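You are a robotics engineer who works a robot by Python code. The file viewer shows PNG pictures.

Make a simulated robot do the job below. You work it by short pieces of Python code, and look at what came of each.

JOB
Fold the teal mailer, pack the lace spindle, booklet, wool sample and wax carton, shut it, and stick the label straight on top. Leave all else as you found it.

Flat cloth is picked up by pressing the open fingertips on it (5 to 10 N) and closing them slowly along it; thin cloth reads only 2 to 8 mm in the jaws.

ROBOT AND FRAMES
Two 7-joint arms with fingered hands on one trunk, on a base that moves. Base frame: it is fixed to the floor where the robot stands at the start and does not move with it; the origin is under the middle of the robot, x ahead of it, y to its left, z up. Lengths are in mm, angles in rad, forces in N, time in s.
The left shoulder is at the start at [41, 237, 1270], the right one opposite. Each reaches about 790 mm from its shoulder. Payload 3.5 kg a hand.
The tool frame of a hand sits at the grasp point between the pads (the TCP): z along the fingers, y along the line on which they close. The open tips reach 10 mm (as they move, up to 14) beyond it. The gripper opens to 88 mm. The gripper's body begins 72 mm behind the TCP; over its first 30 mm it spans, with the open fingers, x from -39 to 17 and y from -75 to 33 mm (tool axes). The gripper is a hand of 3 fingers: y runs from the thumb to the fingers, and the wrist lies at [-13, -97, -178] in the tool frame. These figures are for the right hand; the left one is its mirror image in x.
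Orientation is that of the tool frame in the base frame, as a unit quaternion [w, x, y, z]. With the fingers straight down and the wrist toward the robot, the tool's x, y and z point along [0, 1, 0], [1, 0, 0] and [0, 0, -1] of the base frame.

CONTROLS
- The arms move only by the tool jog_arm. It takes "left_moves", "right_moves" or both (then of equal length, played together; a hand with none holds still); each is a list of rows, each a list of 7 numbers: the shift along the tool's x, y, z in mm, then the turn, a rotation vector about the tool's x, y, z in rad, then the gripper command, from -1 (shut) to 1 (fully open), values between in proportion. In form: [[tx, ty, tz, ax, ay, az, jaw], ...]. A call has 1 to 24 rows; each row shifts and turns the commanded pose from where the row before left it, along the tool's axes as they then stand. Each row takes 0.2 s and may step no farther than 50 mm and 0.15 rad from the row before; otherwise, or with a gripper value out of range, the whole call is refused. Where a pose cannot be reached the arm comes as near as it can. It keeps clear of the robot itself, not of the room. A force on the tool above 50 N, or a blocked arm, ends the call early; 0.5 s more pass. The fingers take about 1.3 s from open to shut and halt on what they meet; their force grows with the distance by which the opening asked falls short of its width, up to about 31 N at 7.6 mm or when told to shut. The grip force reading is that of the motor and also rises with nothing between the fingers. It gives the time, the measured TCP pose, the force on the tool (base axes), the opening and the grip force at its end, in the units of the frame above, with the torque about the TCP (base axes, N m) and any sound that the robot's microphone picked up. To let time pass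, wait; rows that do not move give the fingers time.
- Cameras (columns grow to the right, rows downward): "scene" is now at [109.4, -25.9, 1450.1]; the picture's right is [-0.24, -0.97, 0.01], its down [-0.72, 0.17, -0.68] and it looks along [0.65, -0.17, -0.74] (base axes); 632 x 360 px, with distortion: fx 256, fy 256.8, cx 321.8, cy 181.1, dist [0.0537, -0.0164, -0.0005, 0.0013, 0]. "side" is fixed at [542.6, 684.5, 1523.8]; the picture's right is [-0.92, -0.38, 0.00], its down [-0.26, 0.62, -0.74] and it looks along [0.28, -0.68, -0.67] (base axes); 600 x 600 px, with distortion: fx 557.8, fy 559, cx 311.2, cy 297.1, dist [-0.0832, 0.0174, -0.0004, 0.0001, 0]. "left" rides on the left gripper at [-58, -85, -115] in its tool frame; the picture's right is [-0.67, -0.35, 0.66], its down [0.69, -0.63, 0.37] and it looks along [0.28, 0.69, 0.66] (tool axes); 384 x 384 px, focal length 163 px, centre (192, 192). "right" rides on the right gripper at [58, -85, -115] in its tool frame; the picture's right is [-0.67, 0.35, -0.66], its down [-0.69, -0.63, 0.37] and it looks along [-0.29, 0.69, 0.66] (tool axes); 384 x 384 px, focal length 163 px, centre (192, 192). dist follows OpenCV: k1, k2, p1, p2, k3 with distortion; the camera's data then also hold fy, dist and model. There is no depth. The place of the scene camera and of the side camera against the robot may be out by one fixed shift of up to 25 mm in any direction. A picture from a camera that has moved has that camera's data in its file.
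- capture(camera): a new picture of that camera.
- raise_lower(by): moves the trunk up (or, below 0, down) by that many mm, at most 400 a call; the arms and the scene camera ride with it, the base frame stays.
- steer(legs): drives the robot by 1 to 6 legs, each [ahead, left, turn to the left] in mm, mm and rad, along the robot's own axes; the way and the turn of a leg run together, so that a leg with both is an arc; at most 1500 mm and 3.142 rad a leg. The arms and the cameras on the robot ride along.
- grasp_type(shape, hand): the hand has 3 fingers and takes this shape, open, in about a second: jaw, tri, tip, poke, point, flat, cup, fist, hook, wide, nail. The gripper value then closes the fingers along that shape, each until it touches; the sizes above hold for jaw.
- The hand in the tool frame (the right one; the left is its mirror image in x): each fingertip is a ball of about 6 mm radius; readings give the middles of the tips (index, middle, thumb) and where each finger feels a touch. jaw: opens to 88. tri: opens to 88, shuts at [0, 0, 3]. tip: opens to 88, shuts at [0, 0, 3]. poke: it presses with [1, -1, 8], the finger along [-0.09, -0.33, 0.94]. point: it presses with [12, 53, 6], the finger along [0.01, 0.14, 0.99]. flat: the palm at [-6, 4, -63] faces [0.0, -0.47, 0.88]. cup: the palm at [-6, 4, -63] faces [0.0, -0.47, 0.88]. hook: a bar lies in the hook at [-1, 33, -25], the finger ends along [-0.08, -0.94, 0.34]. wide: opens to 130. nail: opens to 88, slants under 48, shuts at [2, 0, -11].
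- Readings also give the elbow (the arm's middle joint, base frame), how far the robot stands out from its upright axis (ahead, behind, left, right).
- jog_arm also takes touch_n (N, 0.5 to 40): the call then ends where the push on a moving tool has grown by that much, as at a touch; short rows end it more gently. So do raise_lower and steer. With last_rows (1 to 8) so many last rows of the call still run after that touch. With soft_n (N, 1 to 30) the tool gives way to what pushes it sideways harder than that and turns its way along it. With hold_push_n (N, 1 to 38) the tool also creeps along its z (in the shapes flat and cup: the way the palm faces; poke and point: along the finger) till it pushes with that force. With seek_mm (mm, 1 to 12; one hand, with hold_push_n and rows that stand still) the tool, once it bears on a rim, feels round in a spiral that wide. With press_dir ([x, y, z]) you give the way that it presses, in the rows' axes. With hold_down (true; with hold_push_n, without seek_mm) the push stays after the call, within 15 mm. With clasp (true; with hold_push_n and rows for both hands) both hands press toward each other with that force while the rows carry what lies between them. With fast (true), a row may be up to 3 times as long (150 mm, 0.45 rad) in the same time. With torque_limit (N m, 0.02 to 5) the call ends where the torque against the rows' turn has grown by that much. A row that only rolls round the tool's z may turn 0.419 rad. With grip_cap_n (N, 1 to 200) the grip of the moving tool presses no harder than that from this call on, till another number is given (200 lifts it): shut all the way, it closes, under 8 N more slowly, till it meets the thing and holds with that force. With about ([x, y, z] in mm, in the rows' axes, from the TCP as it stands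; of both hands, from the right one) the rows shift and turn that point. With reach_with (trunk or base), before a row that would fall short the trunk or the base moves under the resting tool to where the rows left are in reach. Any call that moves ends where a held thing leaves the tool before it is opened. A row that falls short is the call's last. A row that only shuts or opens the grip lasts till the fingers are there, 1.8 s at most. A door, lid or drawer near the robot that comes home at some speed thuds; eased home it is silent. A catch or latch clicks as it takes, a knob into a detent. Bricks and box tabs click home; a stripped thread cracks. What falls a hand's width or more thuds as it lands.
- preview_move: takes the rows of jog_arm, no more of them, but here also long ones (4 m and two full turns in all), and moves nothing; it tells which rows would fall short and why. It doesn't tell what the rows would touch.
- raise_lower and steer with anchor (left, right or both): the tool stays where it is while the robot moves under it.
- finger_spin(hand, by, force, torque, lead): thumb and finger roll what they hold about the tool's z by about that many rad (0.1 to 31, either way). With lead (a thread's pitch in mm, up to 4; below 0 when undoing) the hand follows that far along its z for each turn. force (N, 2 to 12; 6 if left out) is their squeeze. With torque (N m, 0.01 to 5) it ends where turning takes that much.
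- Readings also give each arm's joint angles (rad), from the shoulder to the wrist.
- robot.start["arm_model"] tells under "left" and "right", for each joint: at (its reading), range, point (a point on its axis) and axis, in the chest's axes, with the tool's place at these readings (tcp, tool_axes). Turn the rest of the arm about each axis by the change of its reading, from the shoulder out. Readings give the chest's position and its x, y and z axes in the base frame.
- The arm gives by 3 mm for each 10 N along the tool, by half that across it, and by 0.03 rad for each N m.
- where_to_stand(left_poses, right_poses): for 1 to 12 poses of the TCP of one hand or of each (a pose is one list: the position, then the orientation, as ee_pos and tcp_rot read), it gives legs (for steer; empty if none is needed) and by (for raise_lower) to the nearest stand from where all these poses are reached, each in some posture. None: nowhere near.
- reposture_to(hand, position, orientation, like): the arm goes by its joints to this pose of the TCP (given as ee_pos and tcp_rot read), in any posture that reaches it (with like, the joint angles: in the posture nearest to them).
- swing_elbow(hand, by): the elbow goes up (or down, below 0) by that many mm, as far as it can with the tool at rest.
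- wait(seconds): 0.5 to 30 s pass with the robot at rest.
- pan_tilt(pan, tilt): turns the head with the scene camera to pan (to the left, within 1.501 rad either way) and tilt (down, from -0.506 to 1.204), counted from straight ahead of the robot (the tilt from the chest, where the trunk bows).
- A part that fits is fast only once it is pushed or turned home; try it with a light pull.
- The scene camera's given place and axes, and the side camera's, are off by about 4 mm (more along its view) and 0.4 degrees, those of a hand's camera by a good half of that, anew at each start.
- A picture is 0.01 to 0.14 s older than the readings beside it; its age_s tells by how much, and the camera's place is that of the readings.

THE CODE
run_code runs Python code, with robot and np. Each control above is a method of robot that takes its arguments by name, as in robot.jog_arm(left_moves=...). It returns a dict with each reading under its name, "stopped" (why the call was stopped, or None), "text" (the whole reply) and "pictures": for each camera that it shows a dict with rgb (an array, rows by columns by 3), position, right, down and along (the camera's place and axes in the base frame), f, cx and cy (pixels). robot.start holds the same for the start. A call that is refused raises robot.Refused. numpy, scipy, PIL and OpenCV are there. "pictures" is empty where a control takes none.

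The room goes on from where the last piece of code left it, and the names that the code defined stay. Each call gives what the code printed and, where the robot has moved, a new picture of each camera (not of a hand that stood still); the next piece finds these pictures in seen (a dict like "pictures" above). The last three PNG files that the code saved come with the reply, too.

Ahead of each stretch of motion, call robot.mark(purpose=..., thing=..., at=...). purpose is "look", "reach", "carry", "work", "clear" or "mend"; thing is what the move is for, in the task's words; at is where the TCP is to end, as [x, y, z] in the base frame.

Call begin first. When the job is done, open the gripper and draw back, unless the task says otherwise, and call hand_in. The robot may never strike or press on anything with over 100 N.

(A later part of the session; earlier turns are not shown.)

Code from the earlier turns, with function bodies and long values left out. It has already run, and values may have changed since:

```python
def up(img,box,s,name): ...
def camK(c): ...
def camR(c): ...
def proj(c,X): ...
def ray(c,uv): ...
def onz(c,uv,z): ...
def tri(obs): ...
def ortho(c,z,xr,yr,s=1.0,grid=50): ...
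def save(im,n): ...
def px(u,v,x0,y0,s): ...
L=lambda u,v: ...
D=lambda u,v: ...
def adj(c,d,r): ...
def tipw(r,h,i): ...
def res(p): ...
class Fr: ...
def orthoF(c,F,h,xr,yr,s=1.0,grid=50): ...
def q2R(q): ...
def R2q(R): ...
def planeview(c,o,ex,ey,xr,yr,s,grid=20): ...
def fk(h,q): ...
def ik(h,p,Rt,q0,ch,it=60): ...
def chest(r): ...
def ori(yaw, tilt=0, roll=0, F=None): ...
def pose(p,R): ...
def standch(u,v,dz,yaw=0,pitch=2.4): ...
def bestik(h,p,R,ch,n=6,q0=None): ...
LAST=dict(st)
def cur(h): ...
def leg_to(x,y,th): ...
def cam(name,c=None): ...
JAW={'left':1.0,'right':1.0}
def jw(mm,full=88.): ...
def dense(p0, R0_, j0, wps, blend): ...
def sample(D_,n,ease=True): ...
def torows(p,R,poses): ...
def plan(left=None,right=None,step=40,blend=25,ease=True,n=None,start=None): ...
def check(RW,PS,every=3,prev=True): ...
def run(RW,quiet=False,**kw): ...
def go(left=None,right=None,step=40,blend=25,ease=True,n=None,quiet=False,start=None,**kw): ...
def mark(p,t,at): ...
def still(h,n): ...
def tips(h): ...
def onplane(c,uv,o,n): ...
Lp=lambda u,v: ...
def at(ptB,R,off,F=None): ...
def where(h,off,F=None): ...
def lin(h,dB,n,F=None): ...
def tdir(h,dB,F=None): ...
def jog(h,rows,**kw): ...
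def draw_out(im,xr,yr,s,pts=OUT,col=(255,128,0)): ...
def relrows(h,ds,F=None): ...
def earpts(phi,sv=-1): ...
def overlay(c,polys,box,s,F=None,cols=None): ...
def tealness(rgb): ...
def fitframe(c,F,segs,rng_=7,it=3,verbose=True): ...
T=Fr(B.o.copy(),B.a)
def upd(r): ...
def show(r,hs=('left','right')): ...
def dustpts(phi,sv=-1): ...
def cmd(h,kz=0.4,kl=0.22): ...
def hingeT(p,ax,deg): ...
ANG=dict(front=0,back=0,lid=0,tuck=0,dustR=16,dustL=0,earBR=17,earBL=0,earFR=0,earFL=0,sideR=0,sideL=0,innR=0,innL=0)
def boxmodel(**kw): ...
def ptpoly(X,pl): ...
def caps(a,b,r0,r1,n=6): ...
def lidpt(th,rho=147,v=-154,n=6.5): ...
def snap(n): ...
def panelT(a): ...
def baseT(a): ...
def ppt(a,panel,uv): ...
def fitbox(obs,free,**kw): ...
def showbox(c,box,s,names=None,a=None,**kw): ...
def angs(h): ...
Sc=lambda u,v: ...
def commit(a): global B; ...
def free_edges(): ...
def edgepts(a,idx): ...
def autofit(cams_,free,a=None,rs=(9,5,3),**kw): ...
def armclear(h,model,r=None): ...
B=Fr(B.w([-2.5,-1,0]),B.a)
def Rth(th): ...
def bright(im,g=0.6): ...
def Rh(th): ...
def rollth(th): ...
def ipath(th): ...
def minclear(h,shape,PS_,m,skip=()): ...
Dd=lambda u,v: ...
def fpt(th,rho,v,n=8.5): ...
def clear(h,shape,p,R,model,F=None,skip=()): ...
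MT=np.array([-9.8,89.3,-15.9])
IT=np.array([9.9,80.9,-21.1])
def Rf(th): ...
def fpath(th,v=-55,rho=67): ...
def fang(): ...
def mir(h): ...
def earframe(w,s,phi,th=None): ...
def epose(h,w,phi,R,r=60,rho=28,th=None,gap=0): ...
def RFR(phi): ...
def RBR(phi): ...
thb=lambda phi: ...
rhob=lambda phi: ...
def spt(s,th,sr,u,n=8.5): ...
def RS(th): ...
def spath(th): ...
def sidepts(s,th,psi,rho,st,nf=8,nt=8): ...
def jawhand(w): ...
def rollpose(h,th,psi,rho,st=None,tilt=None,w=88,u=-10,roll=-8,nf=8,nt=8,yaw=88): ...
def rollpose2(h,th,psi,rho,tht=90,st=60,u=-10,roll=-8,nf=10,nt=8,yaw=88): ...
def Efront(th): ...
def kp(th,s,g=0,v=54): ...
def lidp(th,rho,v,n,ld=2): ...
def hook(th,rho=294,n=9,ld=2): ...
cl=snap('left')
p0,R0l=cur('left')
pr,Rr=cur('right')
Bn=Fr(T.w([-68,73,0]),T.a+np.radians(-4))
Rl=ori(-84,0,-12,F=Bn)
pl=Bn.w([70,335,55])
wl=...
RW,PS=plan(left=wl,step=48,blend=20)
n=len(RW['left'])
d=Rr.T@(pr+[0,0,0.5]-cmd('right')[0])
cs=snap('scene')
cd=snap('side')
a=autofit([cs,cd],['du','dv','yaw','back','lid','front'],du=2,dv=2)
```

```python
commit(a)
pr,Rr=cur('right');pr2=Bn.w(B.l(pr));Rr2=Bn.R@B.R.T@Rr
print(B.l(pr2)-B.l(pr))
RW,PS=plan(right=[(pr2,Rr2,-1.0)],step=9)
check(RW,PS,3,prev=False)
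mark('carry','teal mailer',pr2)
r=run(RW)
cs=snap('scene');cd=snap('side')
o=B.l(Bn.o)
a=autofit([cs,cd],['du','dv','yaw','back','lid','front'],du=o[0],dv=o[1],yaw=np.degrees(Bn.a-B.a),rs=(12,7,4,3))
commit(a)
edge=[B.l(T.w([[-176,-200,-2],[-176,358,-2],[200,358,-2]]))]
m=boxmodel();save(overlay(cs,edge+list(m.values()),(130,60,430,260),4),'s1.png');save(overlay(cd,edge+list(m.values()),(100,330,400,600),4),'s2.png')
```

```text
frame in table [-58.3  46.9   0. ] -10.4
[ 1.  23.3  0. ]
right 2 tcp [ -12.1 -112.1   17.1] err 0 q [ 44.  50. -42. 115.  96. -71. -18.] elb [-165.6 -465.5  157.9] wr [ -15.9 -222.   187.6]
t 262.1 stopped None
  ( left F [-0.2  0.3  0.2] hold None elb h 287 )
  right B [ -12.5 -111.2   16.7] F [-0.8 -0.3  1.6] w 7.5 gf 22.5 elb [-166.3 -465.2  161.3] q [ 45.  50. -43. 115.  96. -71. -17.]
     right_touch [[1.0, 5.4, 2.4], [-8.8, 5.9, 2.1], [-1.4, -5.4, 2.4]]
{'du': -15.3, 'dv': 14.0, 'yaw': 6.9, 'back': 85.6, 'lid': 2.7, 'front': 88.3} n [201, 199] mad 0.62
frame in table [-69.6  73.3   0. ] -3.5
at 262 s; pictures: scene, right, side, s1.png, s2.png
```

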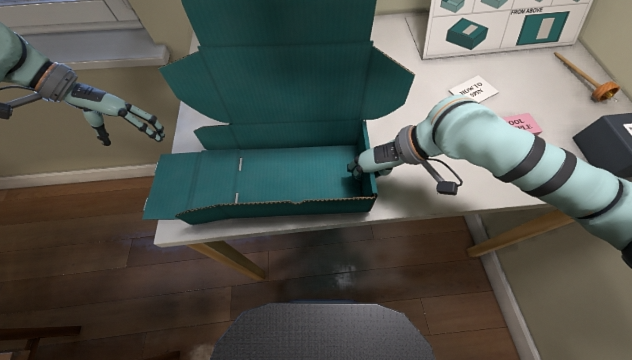

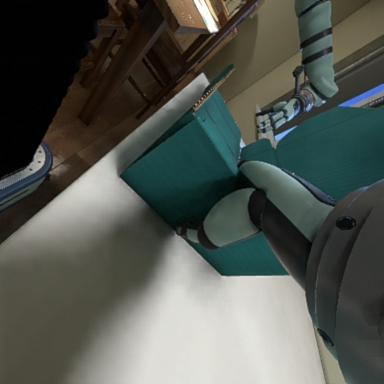

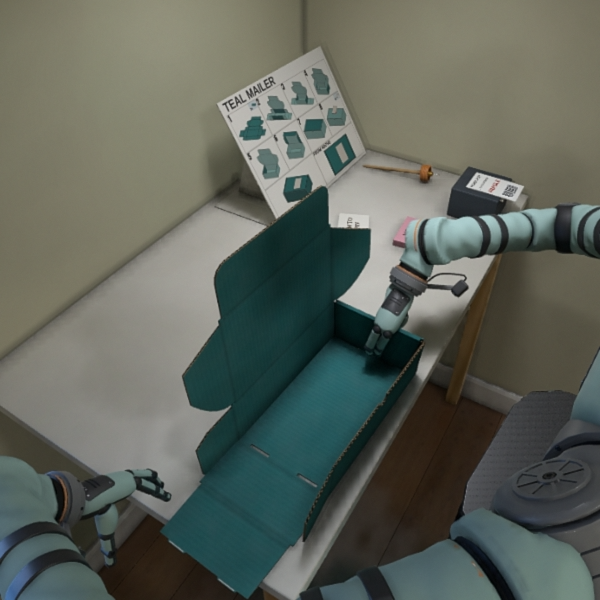

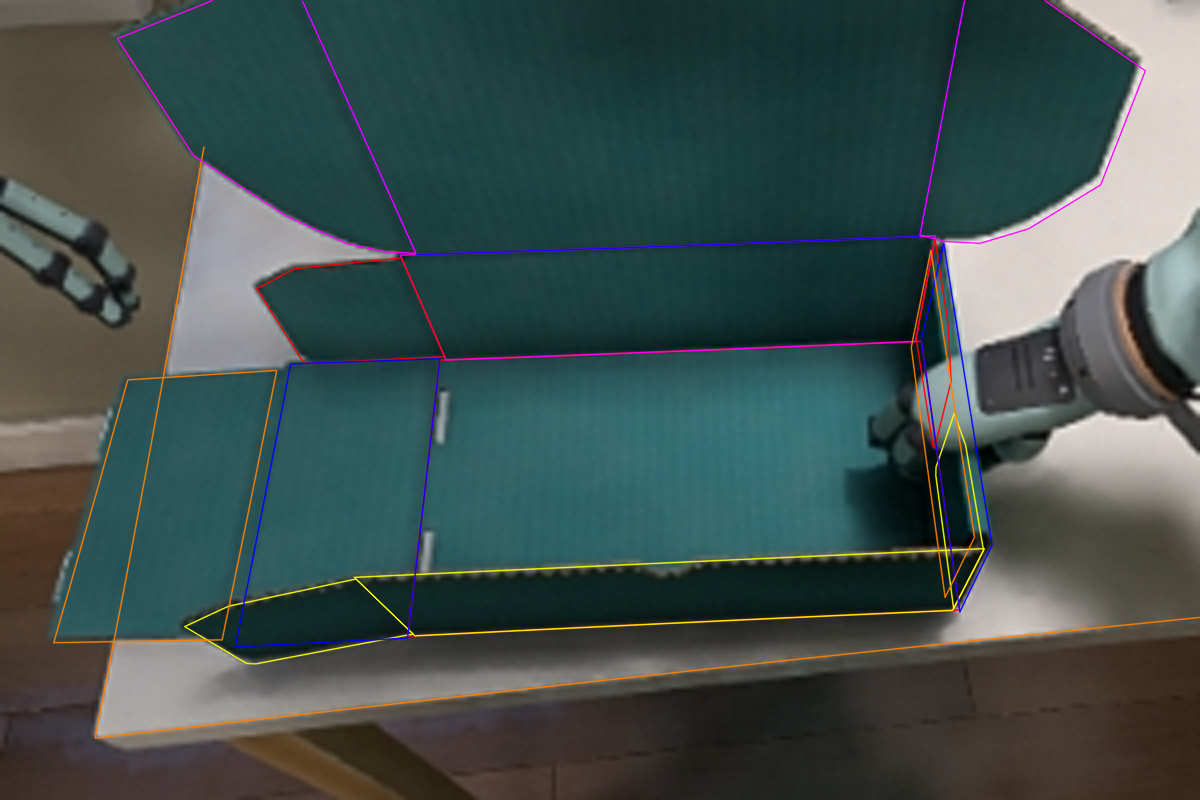

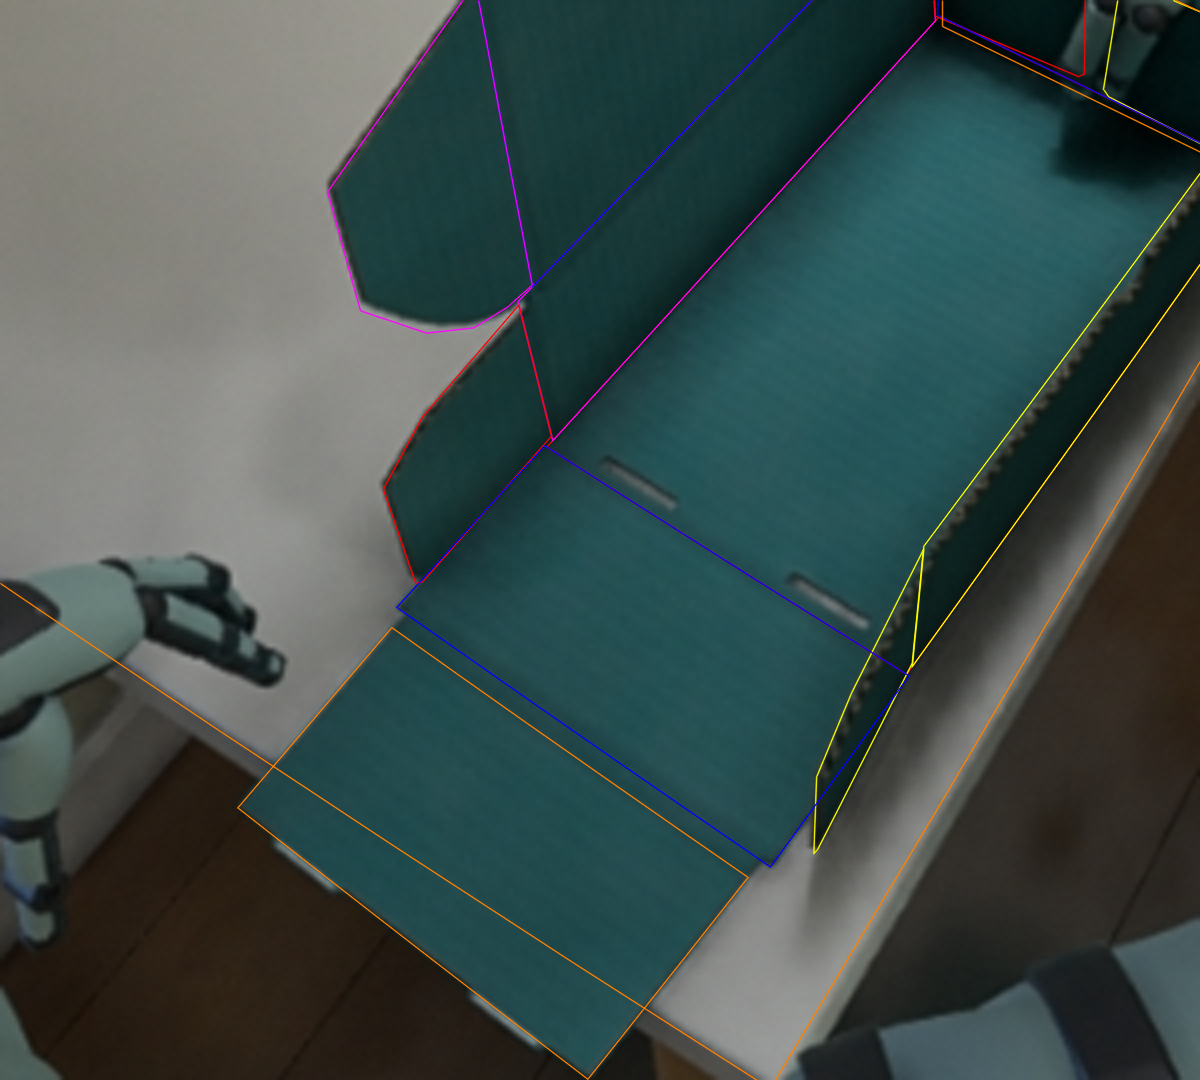

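```python
def RBL(phi): return ori(-np.interp(phi,[-10,40,110,160],[91,88,86,82]),np.interp(phi,[-10,60,160],[-2,10,8]),-np.interp(phi,[-10,60,160],[12,20,28]))
def RFL(phi): return ori(-np.interp(phi,[-10,60,110,160],[62,74,86,97]),np.interp(phi,[-10,160],[17,10]),-np.interp(phi,[-10,60,160],[10,15,34]))
pb,Rb=epose('left','B',-7,RBL(-7),r=58,rho=40,gap=5)
pr,Rr=cur('right');Rh_=ori(90,2,0);ph=B.w([-5,-35,22])
wr=[(pr+B.d([0,0,12]),Rr,jw(26)),(pr+B.d([0,0,70]),Rr,jw(40)),(pr+B.d([0,14,92]),Rr,jw(52)),(B.w([-5,-50,98]),Rh_,1.0),(B.w([-5,-35,70]),Rh_,1.0),(ph,Rh_,1.0)]
wl=[(at([118,232,40],Rb,IT*mir('left')),Rb,None),(pb,Rb,None)]
RW,PS=plan(left=wl,right=wr,step=32,blend=12)
print(len(RW['left']));check(RW,PS,3,prev=False)
for p,R,j in PS['right']: print(B.l(p),'w %.0f'%((j+1)*44),clear('right',jawhand((j+1)*44),p,R,boxmodel()))
print(minclear('left','flat',PS['left'],boxmodel()),clear('left','flat',*cur('left'),boxmodel()))
q=np.array(LAST['left_joint angles']);ch=chest(LAST)
for P_ in PS['left']: q=ik('left',P_[0],P_[1],q,ch)[0]
for phi in [0,20,50,80,110,135,152]:
    p,R=epose('left','B',phi,RBL(phi),r=58,rho=38);q,ep,er,pts=ik('left',p,R,q,ch)
    print(phi,'err %.0f'%ep,np.round(q*57.3),'elb',B.l(pts[3]),B.l(p+R@(MT*mir('left'))),clear('left','flat',p,R,boxmodel(earBL=phi)))
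for phi in [-16,20,50,80,110,135,152]:
    p,R=epose('left','F',phi,RFL(phi),r=60,rho=34);q,ep,er,pts=ik('left',p,R,q,ch)
    print(phi,'err %.0f'%ep,np.round(q*57.3),'elb',B.l(pts[3]),B.l(p+R@(MT*mir('left'))),clear('left','flat',p,R,boxmodel(earBL=78,earFL=phi)))
```

```text
10
left 2 tcp [ 99.3 323.4  38.9] err 0 q [  64.   66.  -58.   57.  156. -104.  -50.] elb [-136.6  423.   266.7] wr [145.4 420.2 211.3]
left 5 tcp [122.2 308.4  19.8] err 0 q [  68.   57.  -59.   45.  155. -109.  -53.] elb [-106.4  385.5  253.3] wr [174.2 400.  193.2]
left 8 tcp [113.1 276.   17.4] err 0 q [  66.   59.  -60.   55.  152. -102.  -50.] elb [-114.2  394.8  252. ] wr [165.3 367.6 190.8]
left 9 tcp [111.7 271.8  17.2] err 0 q [  66.   59.  -60.   56.  152. -101.  -49.] elb [-114.8  395.5  251.8] wr [164.1 363.4 190.6]
right 2 tcp [ -12.8 -134.1   80.3] err 0 q [ 51.  54. -41. 119. 104. -75. -10.] elb [-186.8 -475.9  194.9] wr [ -28.1 -243.   250.9]
right 5 tcp [ -6.5 -63.4 100. ] err 0 q [ 64.  43. -48. 110. 107. -80.   0.] elb [-127.9 -416.2  208.8] wr [   0.9 -167.7  274. ]
right 8 tcp [ -5.  -35.   32.5] err 0 q [ 60.  35. -52. 103.  99. -77.  -5.] elb [-132.8 -385.7  168.7] wr [   7.7 -138.1  206.9]
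right 9 tcp [ -5. -35.  22.] err 0 q [ 59.  35. -53. 102.  98. -76.  -6.] elb [-136.1 -384.6  162.8] wr [   7.6 -138.   196.4]
[ -12.8 -134.5   24.4] w 17 {'palm': '-2 innR', 'wrist': '34 dustR', 'cam': '81 sideR', 'index': '3 innR', 'middle': '3 innR', 'thumb': '3 sideR'}
[ -12.8 -134.5   50.2] w 31 {'palm': '23 innR', 'wrist': '33 dustR', 'cam': '95 sideR', 'index': '10 innR', 'middle': '10 innR', 'thumb': '11 sideR'}
[ -12.8 -134.1   80.3] w 38 {'palm': '48 dustR', 'wrist': '34 dustR', 'cam': '103 dustR', 'index': '14 innR', 'middle': '14 innR', 'thumb': '14 sideR'}
[ -12.6 -120.8  104.8] w 51 {'palm': '52 dustR', 'wrist': '34 dustR', 'cam': '101 dustR', 'index': '39 innR', 'middle': '39 innR', 'thumb': '15 sideR'}
[ -9.8 -93.1 104.5] w 66 {'palm': '58 dustR', 'wrist': '31 dustR', 'cam': '93 dustR', 'index': '66 front', 'middle': '72 innR', 'thumb': '10 innR'}
[ -6.5 -63.4 100. ] w 81 {'palm': '65 lid', 'wrist': '29 dustR', 'cam': '93 dustR', 'index': '68 front', 'middle': '75 lid', 'thumb': '17 innR'}
[ -5.  -42.2  83.5] w 88 {'palm': '61 lid', 'wrist': '25 dustR', 'cam': '94 sideR', 'index': '67 front', 'middle': '72 lid', 'thumb': '31 innR'}
[ -5.  -35.   55.2] w 88 {'palm': '60 lid', 'wrist': '17 dustR', 'cam': '66 innR', 'index': '48 base', 'middle': '47 base', 'thumb': '38 innR'}
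[ -5.  -35.   32.5] w 88 {'palm': '47 innR', 'wrist': '16 dustR', 'cam': '43 innR', 'index': '25 base', 'middle': '24 base', 'thumb': '21 base'}
[ -5. -35.  22.] w 88 {'palm': '41 innR', 'wrist': '16 dustR', 'cam': '33 innR', 'index': '14 base', 'middle': '13 base', 'thumb': '11 base'}
{'palm': '46 earBL', 'wrist': '95 table', 'cam': '131 dustL', 'index': '13 earBL', 'middle': '24 table', 'thumb': '3 earBL'} {'palm': '101 dustL', 'wrist': '150 innL', 'cam': '193 dustL', 'index': '36 earBL', 'middle': '28 earBL', 'thumb': '79 earBL'}
0 err 0 [ 63.  61. -59.  60. 152. -99. -49.] elb [-125.2  406.9  250.5] [110.8 184.   27.2] {'palm': '39 earBL', 'wrist': '92 table', 'cam': '134 dustL', 'index': '0 earBL', 'middle': '19 earBL', 'thumb': '11 earBL'}
20 err 0 [ 59.  65. -58.  66. 155. -97. -48.] elb [-143.1  423.8  247.7] [ 90.5 183.3  28.5] {'palm': '46 earBL', 'wrist': '86 innL', 'cam': '128 innL', 'index': '0 earBL', 'middle': '15 earBL', 'thumb': '11 earBL'}
50 err 0 [ 53.  69. -56.  75. 158. -91. -48.] elb [-167.9  443.2  244. ] [ 61.2 171.6  31.9] {'palm': '58 innL', 'wrist': '68 innL', 'cam': '117 innL', 'index': '0 earBL', 'middle': '6 earBL', 'thumb': '22 earBL'}
80 err 0 [ 50.  72. -55.  85. 158. -85. -45.] elb [-184.9  456.7  250. ] [ 32.8 151.8  39.6] {'palm': '63 dustL', 'wrist': '68 innL', 'cam': '116 innL', 'index': '5 earBL', 'middle': '0 earBL', 'thumb': '41 earBL'}
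110 err 0 [ 51.  71. -57.  89. 156. -81. -40.] elb [-178.1  451.8  248.5] [ 27.8 122.2  41.7] {'palm': '49 dustL', 'wrist': '59 dustL', 'cam': '111 dustL', 'index': '14 earBL', 'middle': '0 earBL', 'thumb': '53 earBL'}
135 err 0 [ 54.  68. -58.  88. 154. -80. -36.] elb [-165.6  441.2  243.2] [38.4 99.1 40.9] {'palm': '32 dustL', 'wrist': '39 dustL', 'cam': '87 dustL', 'index': '18 earBL', 'middle': '0 earBL', 'thumb': '57 earBL'}
152 err 0 [ 56.  66. -59.  86. 154. -80. -33.] elb [-154.8  431.3  239.2] [50.7 87.  40. ] {'palm': '18 dustL', 'wrist': '26 dustL', 'cam': '71 dustL', 'index': '19 earBL', 'middle': '0 earBL', 'thumb': '51 dustL'}
-16 err 0 [-33.  92.  -6. 126. 162. -27. -91.] elb [-373.3  513.4  325.2] [-107.2  190.    32.8] {'palm': '52 earFL', 'wrist': '82 table', 'cam': '139 table', 'index': '21 earFL', 'middle': '0 earFL', 'thumb': '53 earFL'}
20 err 0 [ -9.  94. -22. 118. 161. -39. -79.] elb [-333.4  512.5  315. ] [-70.  193.6  33.9] {'palm': '53 table', 'wrist': '70 innL', 'cam': '125 table', 'index': '20 earFL', 'middle': '0 earFL', 'thumb': '50 table'}
50 err 0 [ 11.  89. -34. 112. 154. -49. -65.] elb [-301.1  507.6  289.5] [-42.2 179.2  34.7] {'palm': '53 innL', 'wrist': '59 innL', 'cam': '110 innL', 'index': '16 earFL', 'middle': '0 earFL', 'thumb': '52 sideL'}
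80 err 0 [ 26.  82. -42. 106. 152. -62. -52.] elb [-261.7  494.6  261. ] [-25.3 152.8  35.2] {'palm': '55 innL', 'wrist': '56 innL', 'cam': '101 innL', 'index': '9 earFL', 'middle': '0 earFL', 'thumb': '45 earFL'}
110 err 0 [ 39.  74. -49.  98. 152. -76. -42.] elb [-216.3  470.2  234.9] [-17.1 119.1  31. ] {'palm': '38 earBL', 'wrist': '52 innL', 'cam': '96 innL', 'index': '2 earFL', 'middle': '0 earFL', 'thumb': '28 earFL'}
135 err 0 [ 46.  68. -53.  94. 153. -83. -36.] elb [-186.1  448.2  221.7] [-23.1  91.4  25.7] {'palm': '10 earBL', 'wrist': '47 innL', 'cam': '97 innL', 'index': '0 earFL', 'middle': '4 earFL', 'thumb': '16 earFL'}
152 err 0 [ 49.  64. -56.  92. 154. -88. -32.] elb [-170.7  434.9  215.9] [-34.6  75.7  21.9] {'palm': '4 earBL', 'wrist': '38 dustL', 'cam': '96 innL', 'index': '0 earFL', 'middle': '5 earBL', 'thumb': '9 earFL'}
at 262 s; pictures: none, as the robot has not moved
```

```python
wr=[(pr+B.d([0,0,12]),Rr,jw(26)),(pr+B.d([0,0,70]),Rr,jw(36)),(pr+B.d([0,14,96]),Rr,jw(48)),(B.w([-8,-50,102]),Rh_,0.9),(B.w([-8,-35,70]),Rh_,1.0),(B.w([-8,-35,20]),Rh_,1.0)]
mark('reach','teal mailer back left ear',pb)
r=upd(robot.grasp_type(shape='flat',hand='left'));JAW['left']=1.0
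print(r['stopped'],r['left_fingertips'])
RW,PS=plan(left=wl,right=wr,step=30,blend=12)
for x in RW['right'][:1]: x[6]=jw(26)
RW['right']=[[0,0,0,0,0,0,jw(22)]]+RW['right'];RW['left']=still('left',1)+RW['left']
r=run(RW,grip_cap_n=200)
r=jog('right',lin('right',[0,0,-8],2)+still('right',5),hold_push_n=18,hold_down=True,press_dir=tdir('right',[0,0,-1]))
cs=snap('scene');cd=snap('side')
a=autofit([cs,cd],['du','dv','yaw','back','lid','front','earBL'])
save(showbox(cs,(130,60,430,260),4,a=a),'s1.png');up(cd['rgb'],(300,260,440,400),7,'s2.png')
```

```text
None [[-10.4, 78.0, -16.2], [10.0, 85.4, -13.9], [-41.0, 42.6, -37.2]]
t 267.4 stopped None
  left B [109.9 272.   15.5] F [0.3 0.4 0.2] w 0.3 gf 0.1 elb [-121.4  398.9  243.3] q [  63.   59.  -53.   58.  148. -104.  -46.]
  right B [ -6.5 -37.5  19.4] F [-0.6  0.7  0.6] w 87.3 gf 0.0 elb [-138.9 -390.3  163.2] q [ 59.  35. -53. 103.  98. -76.  -6.]
t 269.0 stopped None
  ( left F [ 0.4 -0.1  0. ] hold None elb h 243 )
  right B [ -7.1 -36.4   7.5] F [-0.1 -2.3 16.4] w 81.4 gf 0.1 elb [-144.1 -386.4  154.9] q [ 58.  35. -53. 102.  97. -74.  -8.]
     right_mean force [0.26, -0.34, 20.8]
     right_touch [None, [-7.4, 52.9, 8.6], [2.3, -55.1, 5.0]]
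{'du': -0.9, 'dv': -1.0, 'yaw': 0.4, 'back': 86.5, 'lid': 1.6, 'front': 87.7, 'earBL': 1.1} n [172, 166] mad 0.57
at 269 s; pictures: scene, right, left, side, s1.png, s2.png
```

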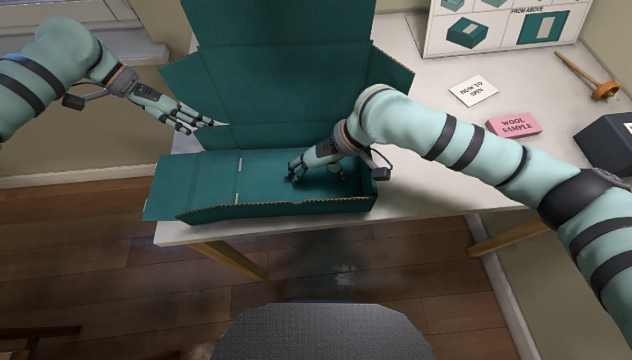

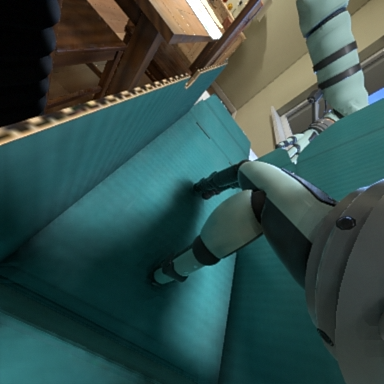

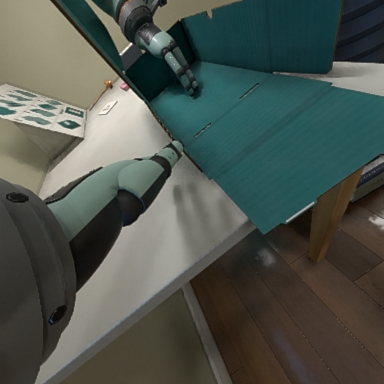

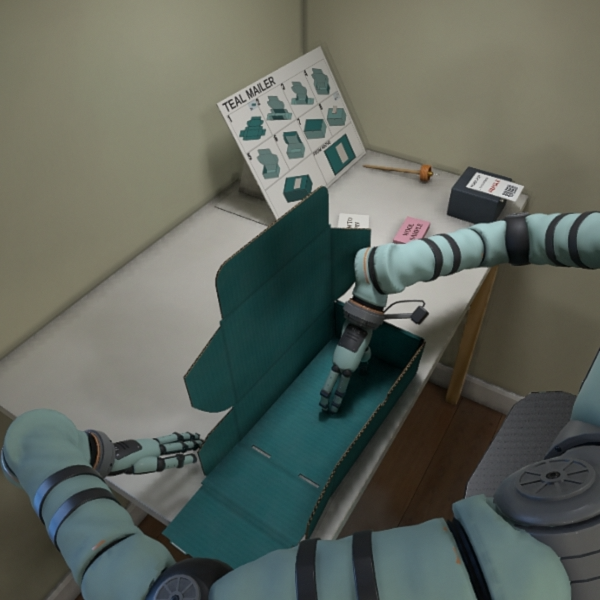

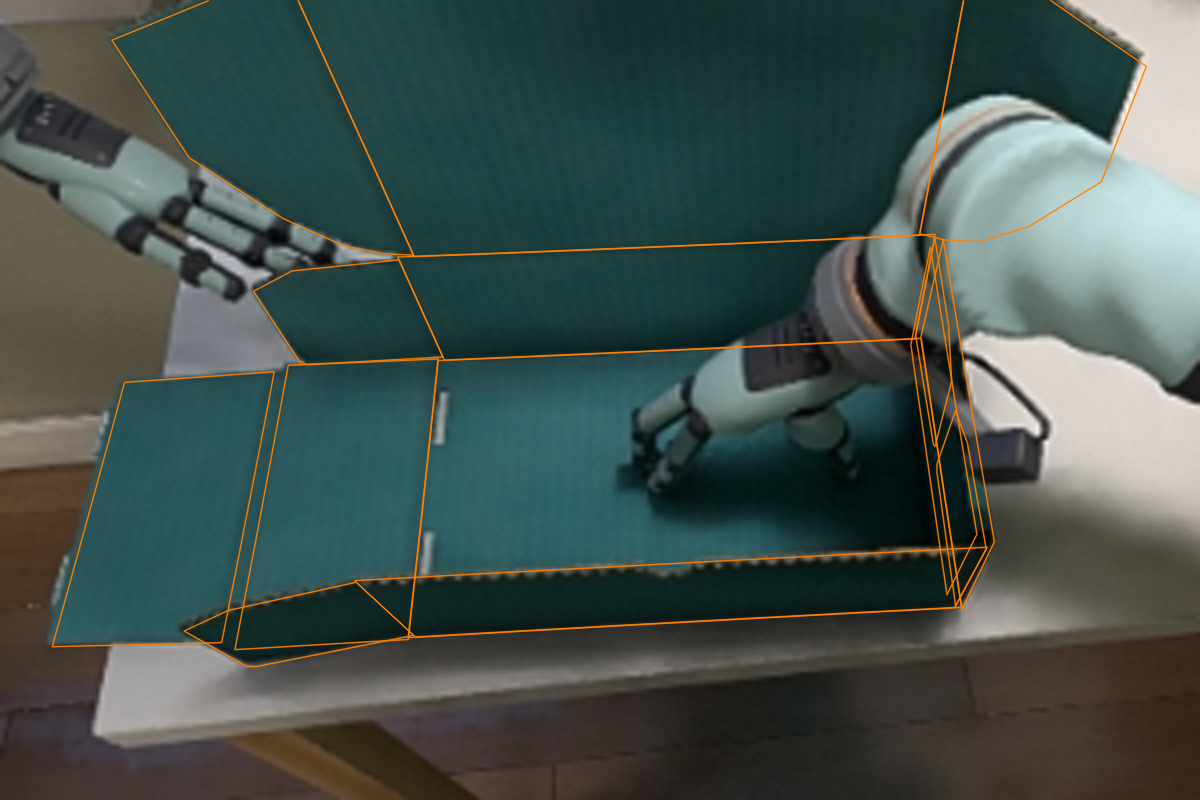

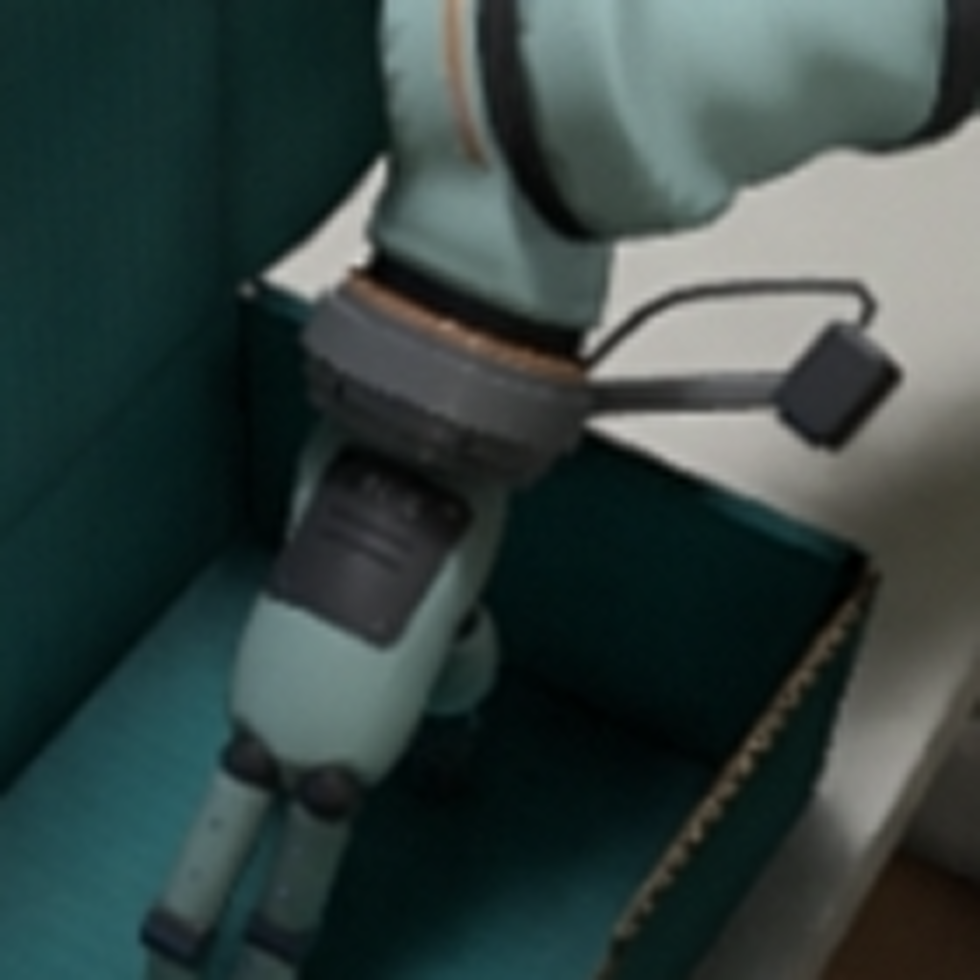

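```python
print(LAST['left_fingertips'])
def RFL(phi): return ori(-np.interp(phi,[-10,60,110,160],[66,76,85,92]),np.interp(phi,[-10,160],[12,10]),-np.interp(phi,[-10,60,160],[10,16,40]))
wl=[(*epose('left','B',phi,RBL(phi),r=58,rho=36),None) for phi in [5,22,40,60,80,100,120,136,150]]
RW,PS=plan(left=wl,step=18,blend=6);RW['left']+=still('left',4)
mark('work','teal mailer back left ear',wl[-1][0])
r=run(RW)
c1=snap('side');save(showbox(c1,(150,330,400,560),4,earBL=150),'s1.png')
ML=MT*mir('left')
pf,Rf_=epose('left','F',-16,RFL(-16),r=58,rho=36,gap=8)
Rm=ori(-78,10,-14)
wl=[(*epose('left','B',phi,RBL(phi),r=58,rho=36),None) for phi in [130,110,90]]+[(at([8,190,44],Rm,ML),Rm,None),(at([-55,242,46],Rf_,ML),Rf_,None),(at([-112,236,42],Rf_,ML),Rf_,None),(pf,Rf_,None)]
RW,PS=plan(left=wl,step=34,blend=10)
check(RW,PS,3)
for p,R,j in PS['left'][3:]: print(B.l(p+R@ML),clear('left','flat',p,R,boxmodel(earBL=78)))
for phi in [110,135,148]:
    p,R=epose('left','F',phi,RFL(phi),r=60,rho=36);print(phi,clear('left','flat',p,R,boxmodel(earBL=78,earFL=phi)))
```

```text
[[-9.9, 82.1, -21.7], [9.0, 89.5, -15.9], [-33.4, 48.2, -39.7]]
t 273.7 stopped None
  left B [ 17.8 171.7  16.9] F [-0.2  0.1  1. ] w 0.3 gf 0.1 elb [-167.9  427.3  221.8] q [ 50.  64. -50.  86. 150. -84. -29.]
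     left_mean force [-0.45, 0.25, 0.27]
     left_touch [None, [12.4, 94.1, -14.2], None]
  ( right F [-0.7 -3.1 17.9] hold 18 elb h 156 )
left 2 tcp [ -8.7 242.1  15.8] err 0 q [ 39.  74. -43.  91. 152. -82. -42.] elb [-217.2  471.4  239.2] wr [ 41.7 373.5 162. ]
left 5 tcp [-76.3 297.4  14.8] err 0 q [  5.  94. -26. 109. 157. -53. -66.] elb [-313.7  510.7  312.6] wr [-79.4 434.  165. ]
left 8 tcp [-161.1  293.2    8.1] err 0 q [-44.  95.  10. 122. 159. -39. -81.] elb [-377.7  512.5  347.5] wr [-178.8  429.6  157.5]
left 10 tcp [-162.8  256.3    2.6] err 0 q [-32.  98.  -4. 128. 155. -29. -81.] elb [-355.5  512.3  346. ] wr [-180.6  392.7  152. ]
every row is in reach
left fingertips at the last pose, as now bent (base frame): [[632.0, 373.0, 843.0], [651.0, 369.0, 836.0], [603.0, 404.0, 860.0]]
[ 11.  182.5  43.3] {'palm': '68 innL', 'wrist': '80 innL', 'cam': '121 innL', 'index': '34 earBL', 'middle': '24 earBL', 'thumb': '54 earFL'}
[ -8.3 203.3  44.4] {'palm': '68 innL', 'wrist': '87 innL', 'cam': '128 innL', 'index': '45 sideL', 'middle': '37 sideL', 'thumb': '38 earFL'}
[-32.5 223.3  45.2] {'palm': '68 innL', 'wrist': '95 innL', 'cam': '141 innL', 'index': '37 earFL', 'middle': '38 sideL', 'thumb': '35 earFL'}
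[-58.2 240.8  45.7] {'palm': '69 innL', 'wrist': '106 innL', 'cam': '159 innL', 'index': '27 earFL', 'middle': '38 innL', 'thumb': '50 earFL'}
[-91.6 238.1  43.4] {'palm': '75 table', 'wrist': '115 innL', 'cam': '170 table', 'index': '25 earFL', 'middle': '19 earFL', 'thumb': '66 earFL'}
[-112.6  222.8   40. ] {'palm': '70 table', 'wrist': '114 table', 'cam': '167 table', 'index': '33 earFL', 'middle': '14 earFL', 'thumb': '73 table'}
[-113.9  197.6   36.3] {'palm': '63 earFL', 'wrist': '96 table', 'cam': '152 table', 'index': '34 earFL', 'middle': '13 earFL', 'thumb': '67 earFL'}
[-114.4  185.8   34.5] {'palm': '54 earFL', 'wrist': '89 table', 'cam': '146 table', 'index': '36 earFL', 'middle': '16 earFL', 'thumb': '67 earFL'}
110 {'palm': '37 earBL', 'wrist': '55 innL', 'cam': '104 innL', 'index': '2 earFL', 'middle': '0 earFL', 'thumb': '28 earFL'}
135 {'palm': '11 earBL', 'wrist': '46 innL', 'cam': '100 innL', 'index': '0 earFL', 'middle': '4 earFL', 'thumb': '16 earFL'}
148 {'palm': '7 earBL', 'wrist': '41 innL', 'cam': '97 innL', 'index': '0 earFL', 'middle': '6 earFL', 'thumb': '10 earFL'}
at 274 s; pictures: scene, left, side, s1.png
```

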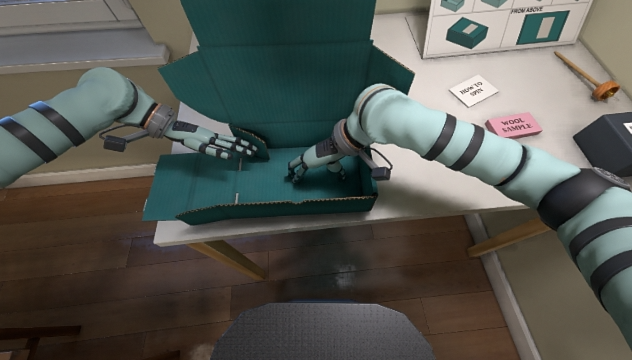

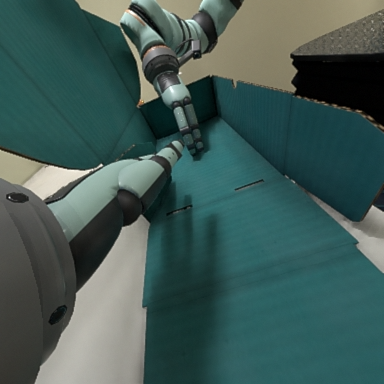

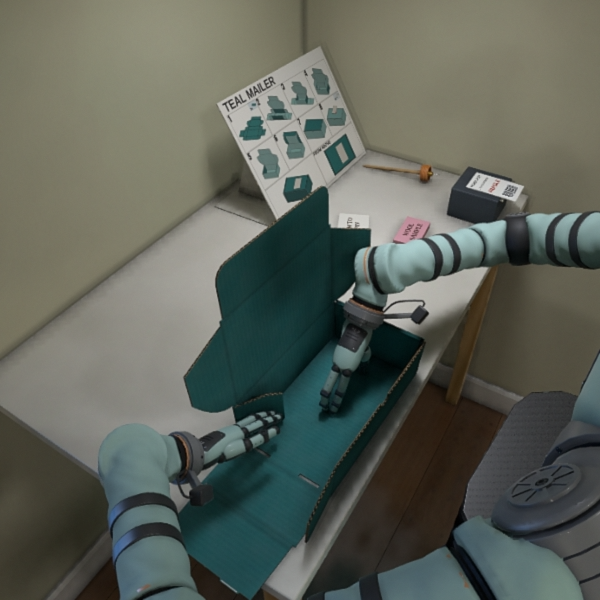

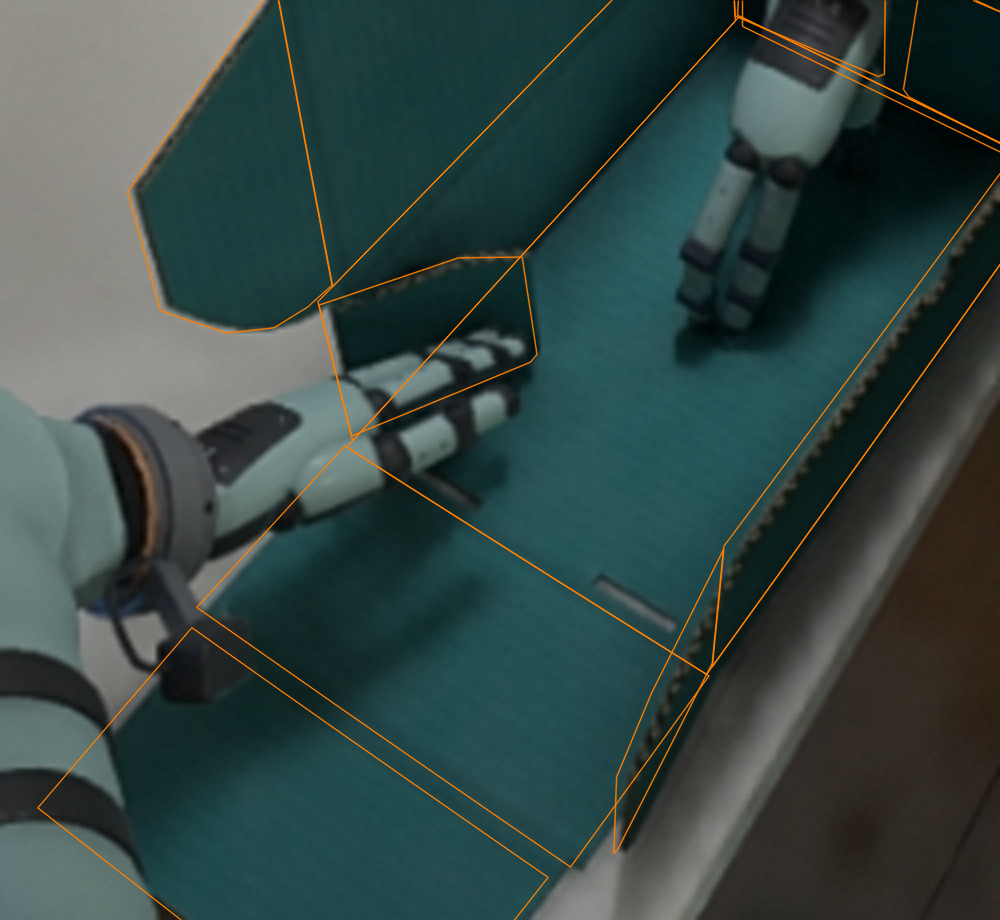

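```python
mark('reach','teal mailer front left ear',pf)
r=run(RW)
cs=snap('scene');cd=snap('side')
a=autofit([cs,cd],['du','dv','yaw','back','front'],earBL=78)
save(showbox(cs,(130,60,430,260),4,a=a),'s1.png');save(showbox(cd,(150,330,400,560),4,a=a),'s2.png')
```

```text
t 277.3 stopped None
  left B [-164.7  255.1    3.6] F [-0.7 -0.6  0.5] w 0.3 gf 0.1 elb [-397.   509.5  307.2] q [-32.  86.   3. 128. 136. -39. -61.]
  ( right F [-0.7 -2.  18.3] hold 18 elb h 158 )
{'du': -1.5, 'dv': -1.5, 'yaw': 0.5, 'back': 85.6, 'front': 88.2} n [183, 180] mad 0.62
at 278 s; pictures: scene, left, side, s1.png, s2.png
```

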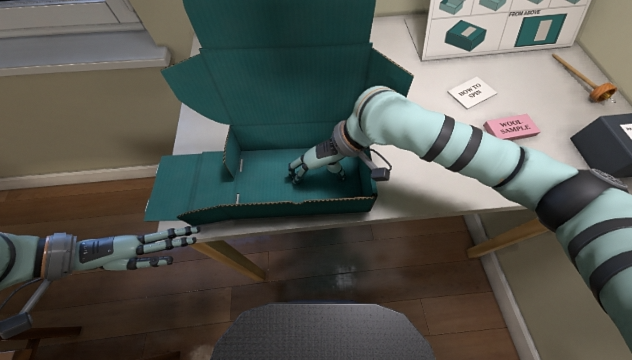

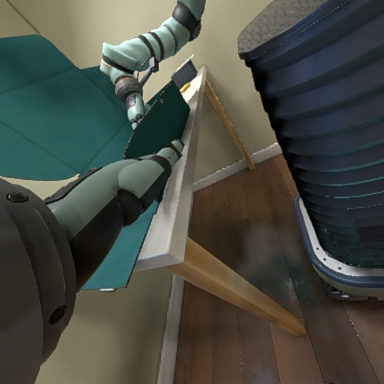

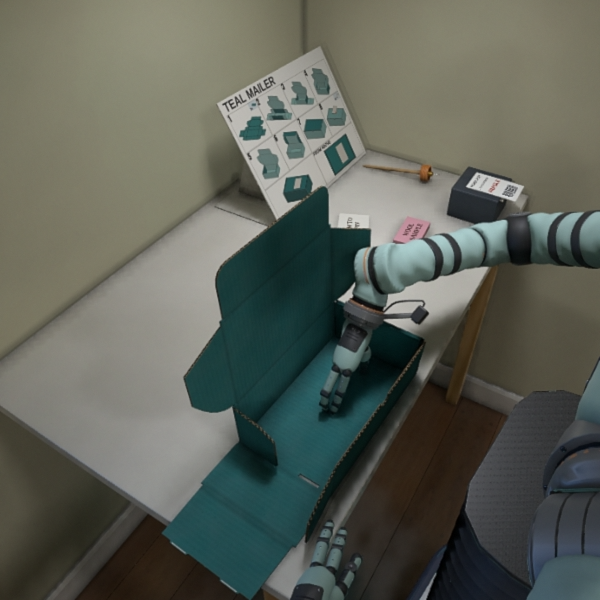

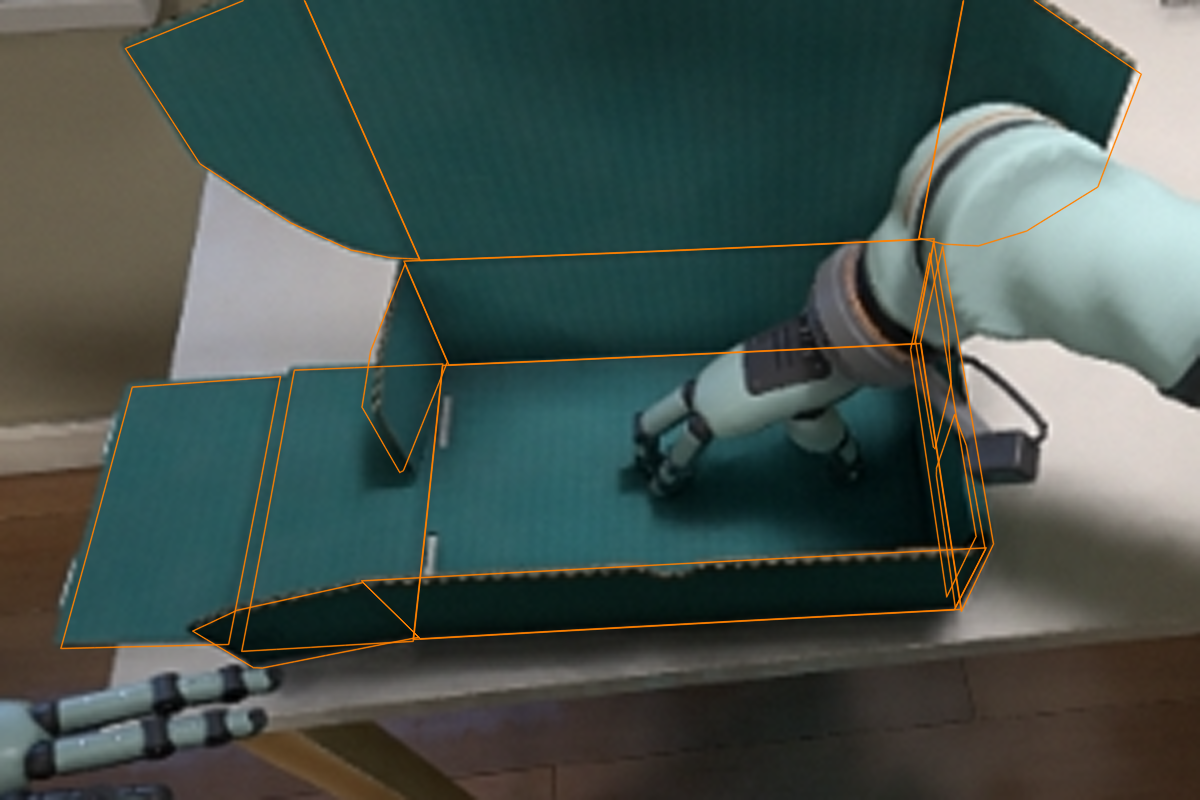

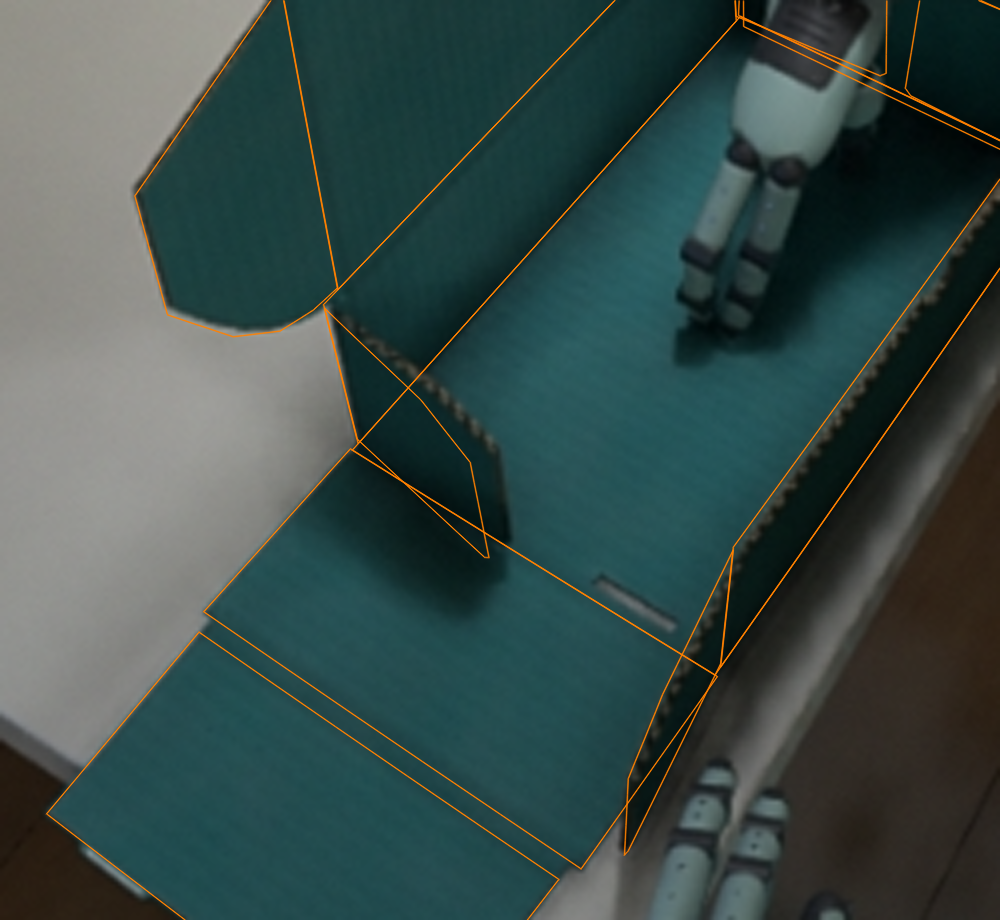

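```python
a['earBL']=85;commit(a)
wl=[(*epose('left','F',phi,RFL(phi),r=60,rho=35),None) for phi in [-8,12,32,55,80,100,118,135,149]]
RW,PS=plan(left=wl,step=20,blend=6);RW['left']+=still('left',4)
mark('work','teal mailer front left ear',wl[-1][0])
r=run(RW)
c1=snap('side');save(showbox(c1,(150,330,400,560),4,earFL=149),'s1.png')
def RSL(th): return ori(-np.interp(th,[0,15,45,80,105],[62,64,72,82,86]),np.interp(th,[0,15,45,105],[39,37,30,22]),0)
def spathL(th):
    R=RSL(th);sr=np.interp(th,[0,6,14,40,75],[160,157,145,108,70])
    return B.w(spt(1,th,sr,np.interp(th,[0,16,90],[-66,-55,-30])))-R@ML,R
R=RSL(0);Rm=ori(-78,18,-12)
wl=[(*epose('left','F',phi,RFL(max(phi,120)),r=60,rho=36),None) for phi in [128,108,88]]+[(at([-30,200,46],Rm,ML),Rm,None),(at([-62,300,42],ori(-66,32,0),ML),ori(-66,32,0),None),(at([-80,335,30],R,ML),R,None),(at([-80,333,-14],R,ML),R,None)]
RW,PS=plan(left=wl,step=36,blend=10)
check(RW,PS,3)
print(minclear('left','flat',PS['left'][3:],boxmodel(earFL=80)))
q=np.array(LAST['left_joint angles']);ch=chest(LAST)
for P_ in PS['left']: q=ik('left',P_[0],P_[1],q,ch)[0]
for th in [0,6,14,25,40,60,75,89]:
    p,R=spathL(th);q,ep,er,pts=ik('left',p,R,q,ch)
    print(th,'err %.0f'%ep,np.round(q*57.3),'elb',B.l(pts[3]),B.l(p+R@ML),clear('left','flat',p,R,boxmodel(earFL=90,earBL=90,sideL=th)))
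```

```text
frame in table [-71.1  72.5   0. ] -3.1
t 281.8 stopped None
  left B [-59.6 164.6   2.9] F [ 0.7  0.7 -0.1] w 80.6 gf 0.1 elb [-188.2  436.9  193.8] q [ 40.  62. -46.  93. 153. -92. -22.]
     left_mean force [0.75, 0.37, 0.14]
     left_touch [[-13.5, 86.1, -18.9], None, None]
  ( right F [-0.6 -1.2 18.3] hold 18 elb h 158 )
left 2 tcp [-55.1 235.1  13.5] err 0 q [ 29.  73. -35.  96. 153. -87. -35.] elb [-239.   479.3  221.7] wr [ 16.3 372.2 145.1]
left 5 tcp [-68.  282.6   3.8] err 0 q [  2.  78. -15. 103. 153. -68. -62.] elb [-324.7  506.2  237.6] wr [-65.2 437.6 134.9]
left 8 tcp [-100.2  359.9  -21. ] err 0 q [-21.  62.   8.  94. 162. -76. -82.] elb [-423.1  485.   188.5] wr [-161.9  527.1   76.3]
left 11 tcp [-116.5  380.8  -82.6] err 0 q [-15.  47.  12.  77. 162. -93. -83.] elb [-426.2  441.1  121. ] wr [-193.2  552.2   -5.4]
every row is in reach
left fingertips at the last pose, as now bent (base frame): [[692.0, 511.0, 789.0], [714.0, 505.0, 791.0], [659.0, 538.0, 781.0]]
{'palm': '51 innL', 'wrist': '63 innL', 'cam': '112 innL', 'index': '28 earFL', 'middle': '18 earFL', 'thumb': '47 table'}
0 err 0 [-15.  45.  11.  84. 156. -85. -82.] elb [-429.3  434.2  114.1] [-66.  298.   -9.2] {'palm': '60 innL', 'wrist': '123 innL', 'cam': '174 innL', 'index': '7 innL', 'middle': '1 innL', 'thumb': '33 table'}
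6 err 0 [-15.  47.  11.  88. 156. -84. -80.] elb [-429.6  441.6  122.7] [-61.9 295.    7.3] {'palm': '56 innL', 'wrist': '120 innL', 'cam': '170 innL', 'index': '4 innL', 'middle': '1 innL', 'thumb': '31 table'}
14 err 0 [-16.  49.  11.  93. 153. -80. -77.] elb [-430.1  448.3  131.1] [-56.4 280.7  26.1] {'palm': '45 innL', 'wrist': '109 innL', 'cam': '158 table', 'index': '2 innL', 'middle': '1 innL', 'thumb': '26 table'}
25 err 0 [-16.  52.  11.  99. 150. -77. -72.] elb [-423.7  459.6  144.3] [-52.  258.8  46.3] {'palm': '36 innL', 'wrist': '99 innL', 'cam': '144 table', 'index': '2 innL', 'middle': '1 innL', 'thumb': '34 innL'}
40 err 0 [-14.  57.   8. 106. 146. -73. -67.] elb [-406.6  471.7  157.7] [-46.9 226.2  62.2] {'palm': '38 innL', 'wrist': '92 innL', 'cam': '127 table', 'index': '3 innL', 'middle': '1 innL', 'thumb': '31 innL'}
60 err 0 [ -7.  60.   3. 109. 142. -71. -61.] elb [-373.2  479.3  164.9] [-40.1 188.5  69.8] {'palm': '57 innL', 'wrist': '81 table', 'cam': '107 table', 'index': '5 innL', 'middle': '1 sideL', 'thumb': '34 innL'}
75 err 0 [ -1.  61.  -3. 108. 140. -72. -59.] elb [-345.5  478.1  163.2] [-35.1 164.3  64.7] {'palm': '62 table', 'wrist': '69 table', 'cam': '93 table', 'index': '7 sideL', 'middle': '1 sideL', 'thumb': '38 sideL'}
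89 err 0 [  4.  63.  -7. 109. 138. -73. -56.] elb [-324.1  478.3  167.1] [-30.3 147.7  69.1] {'palm': '69 table', 'wrist': '71 table', 'cam': '92 table', 'index': '8 sideL', 'middle': '1 sideL', 'thumb': '43 sideL'}
at 282 s; pictures: scene, left, side, s1.png
```

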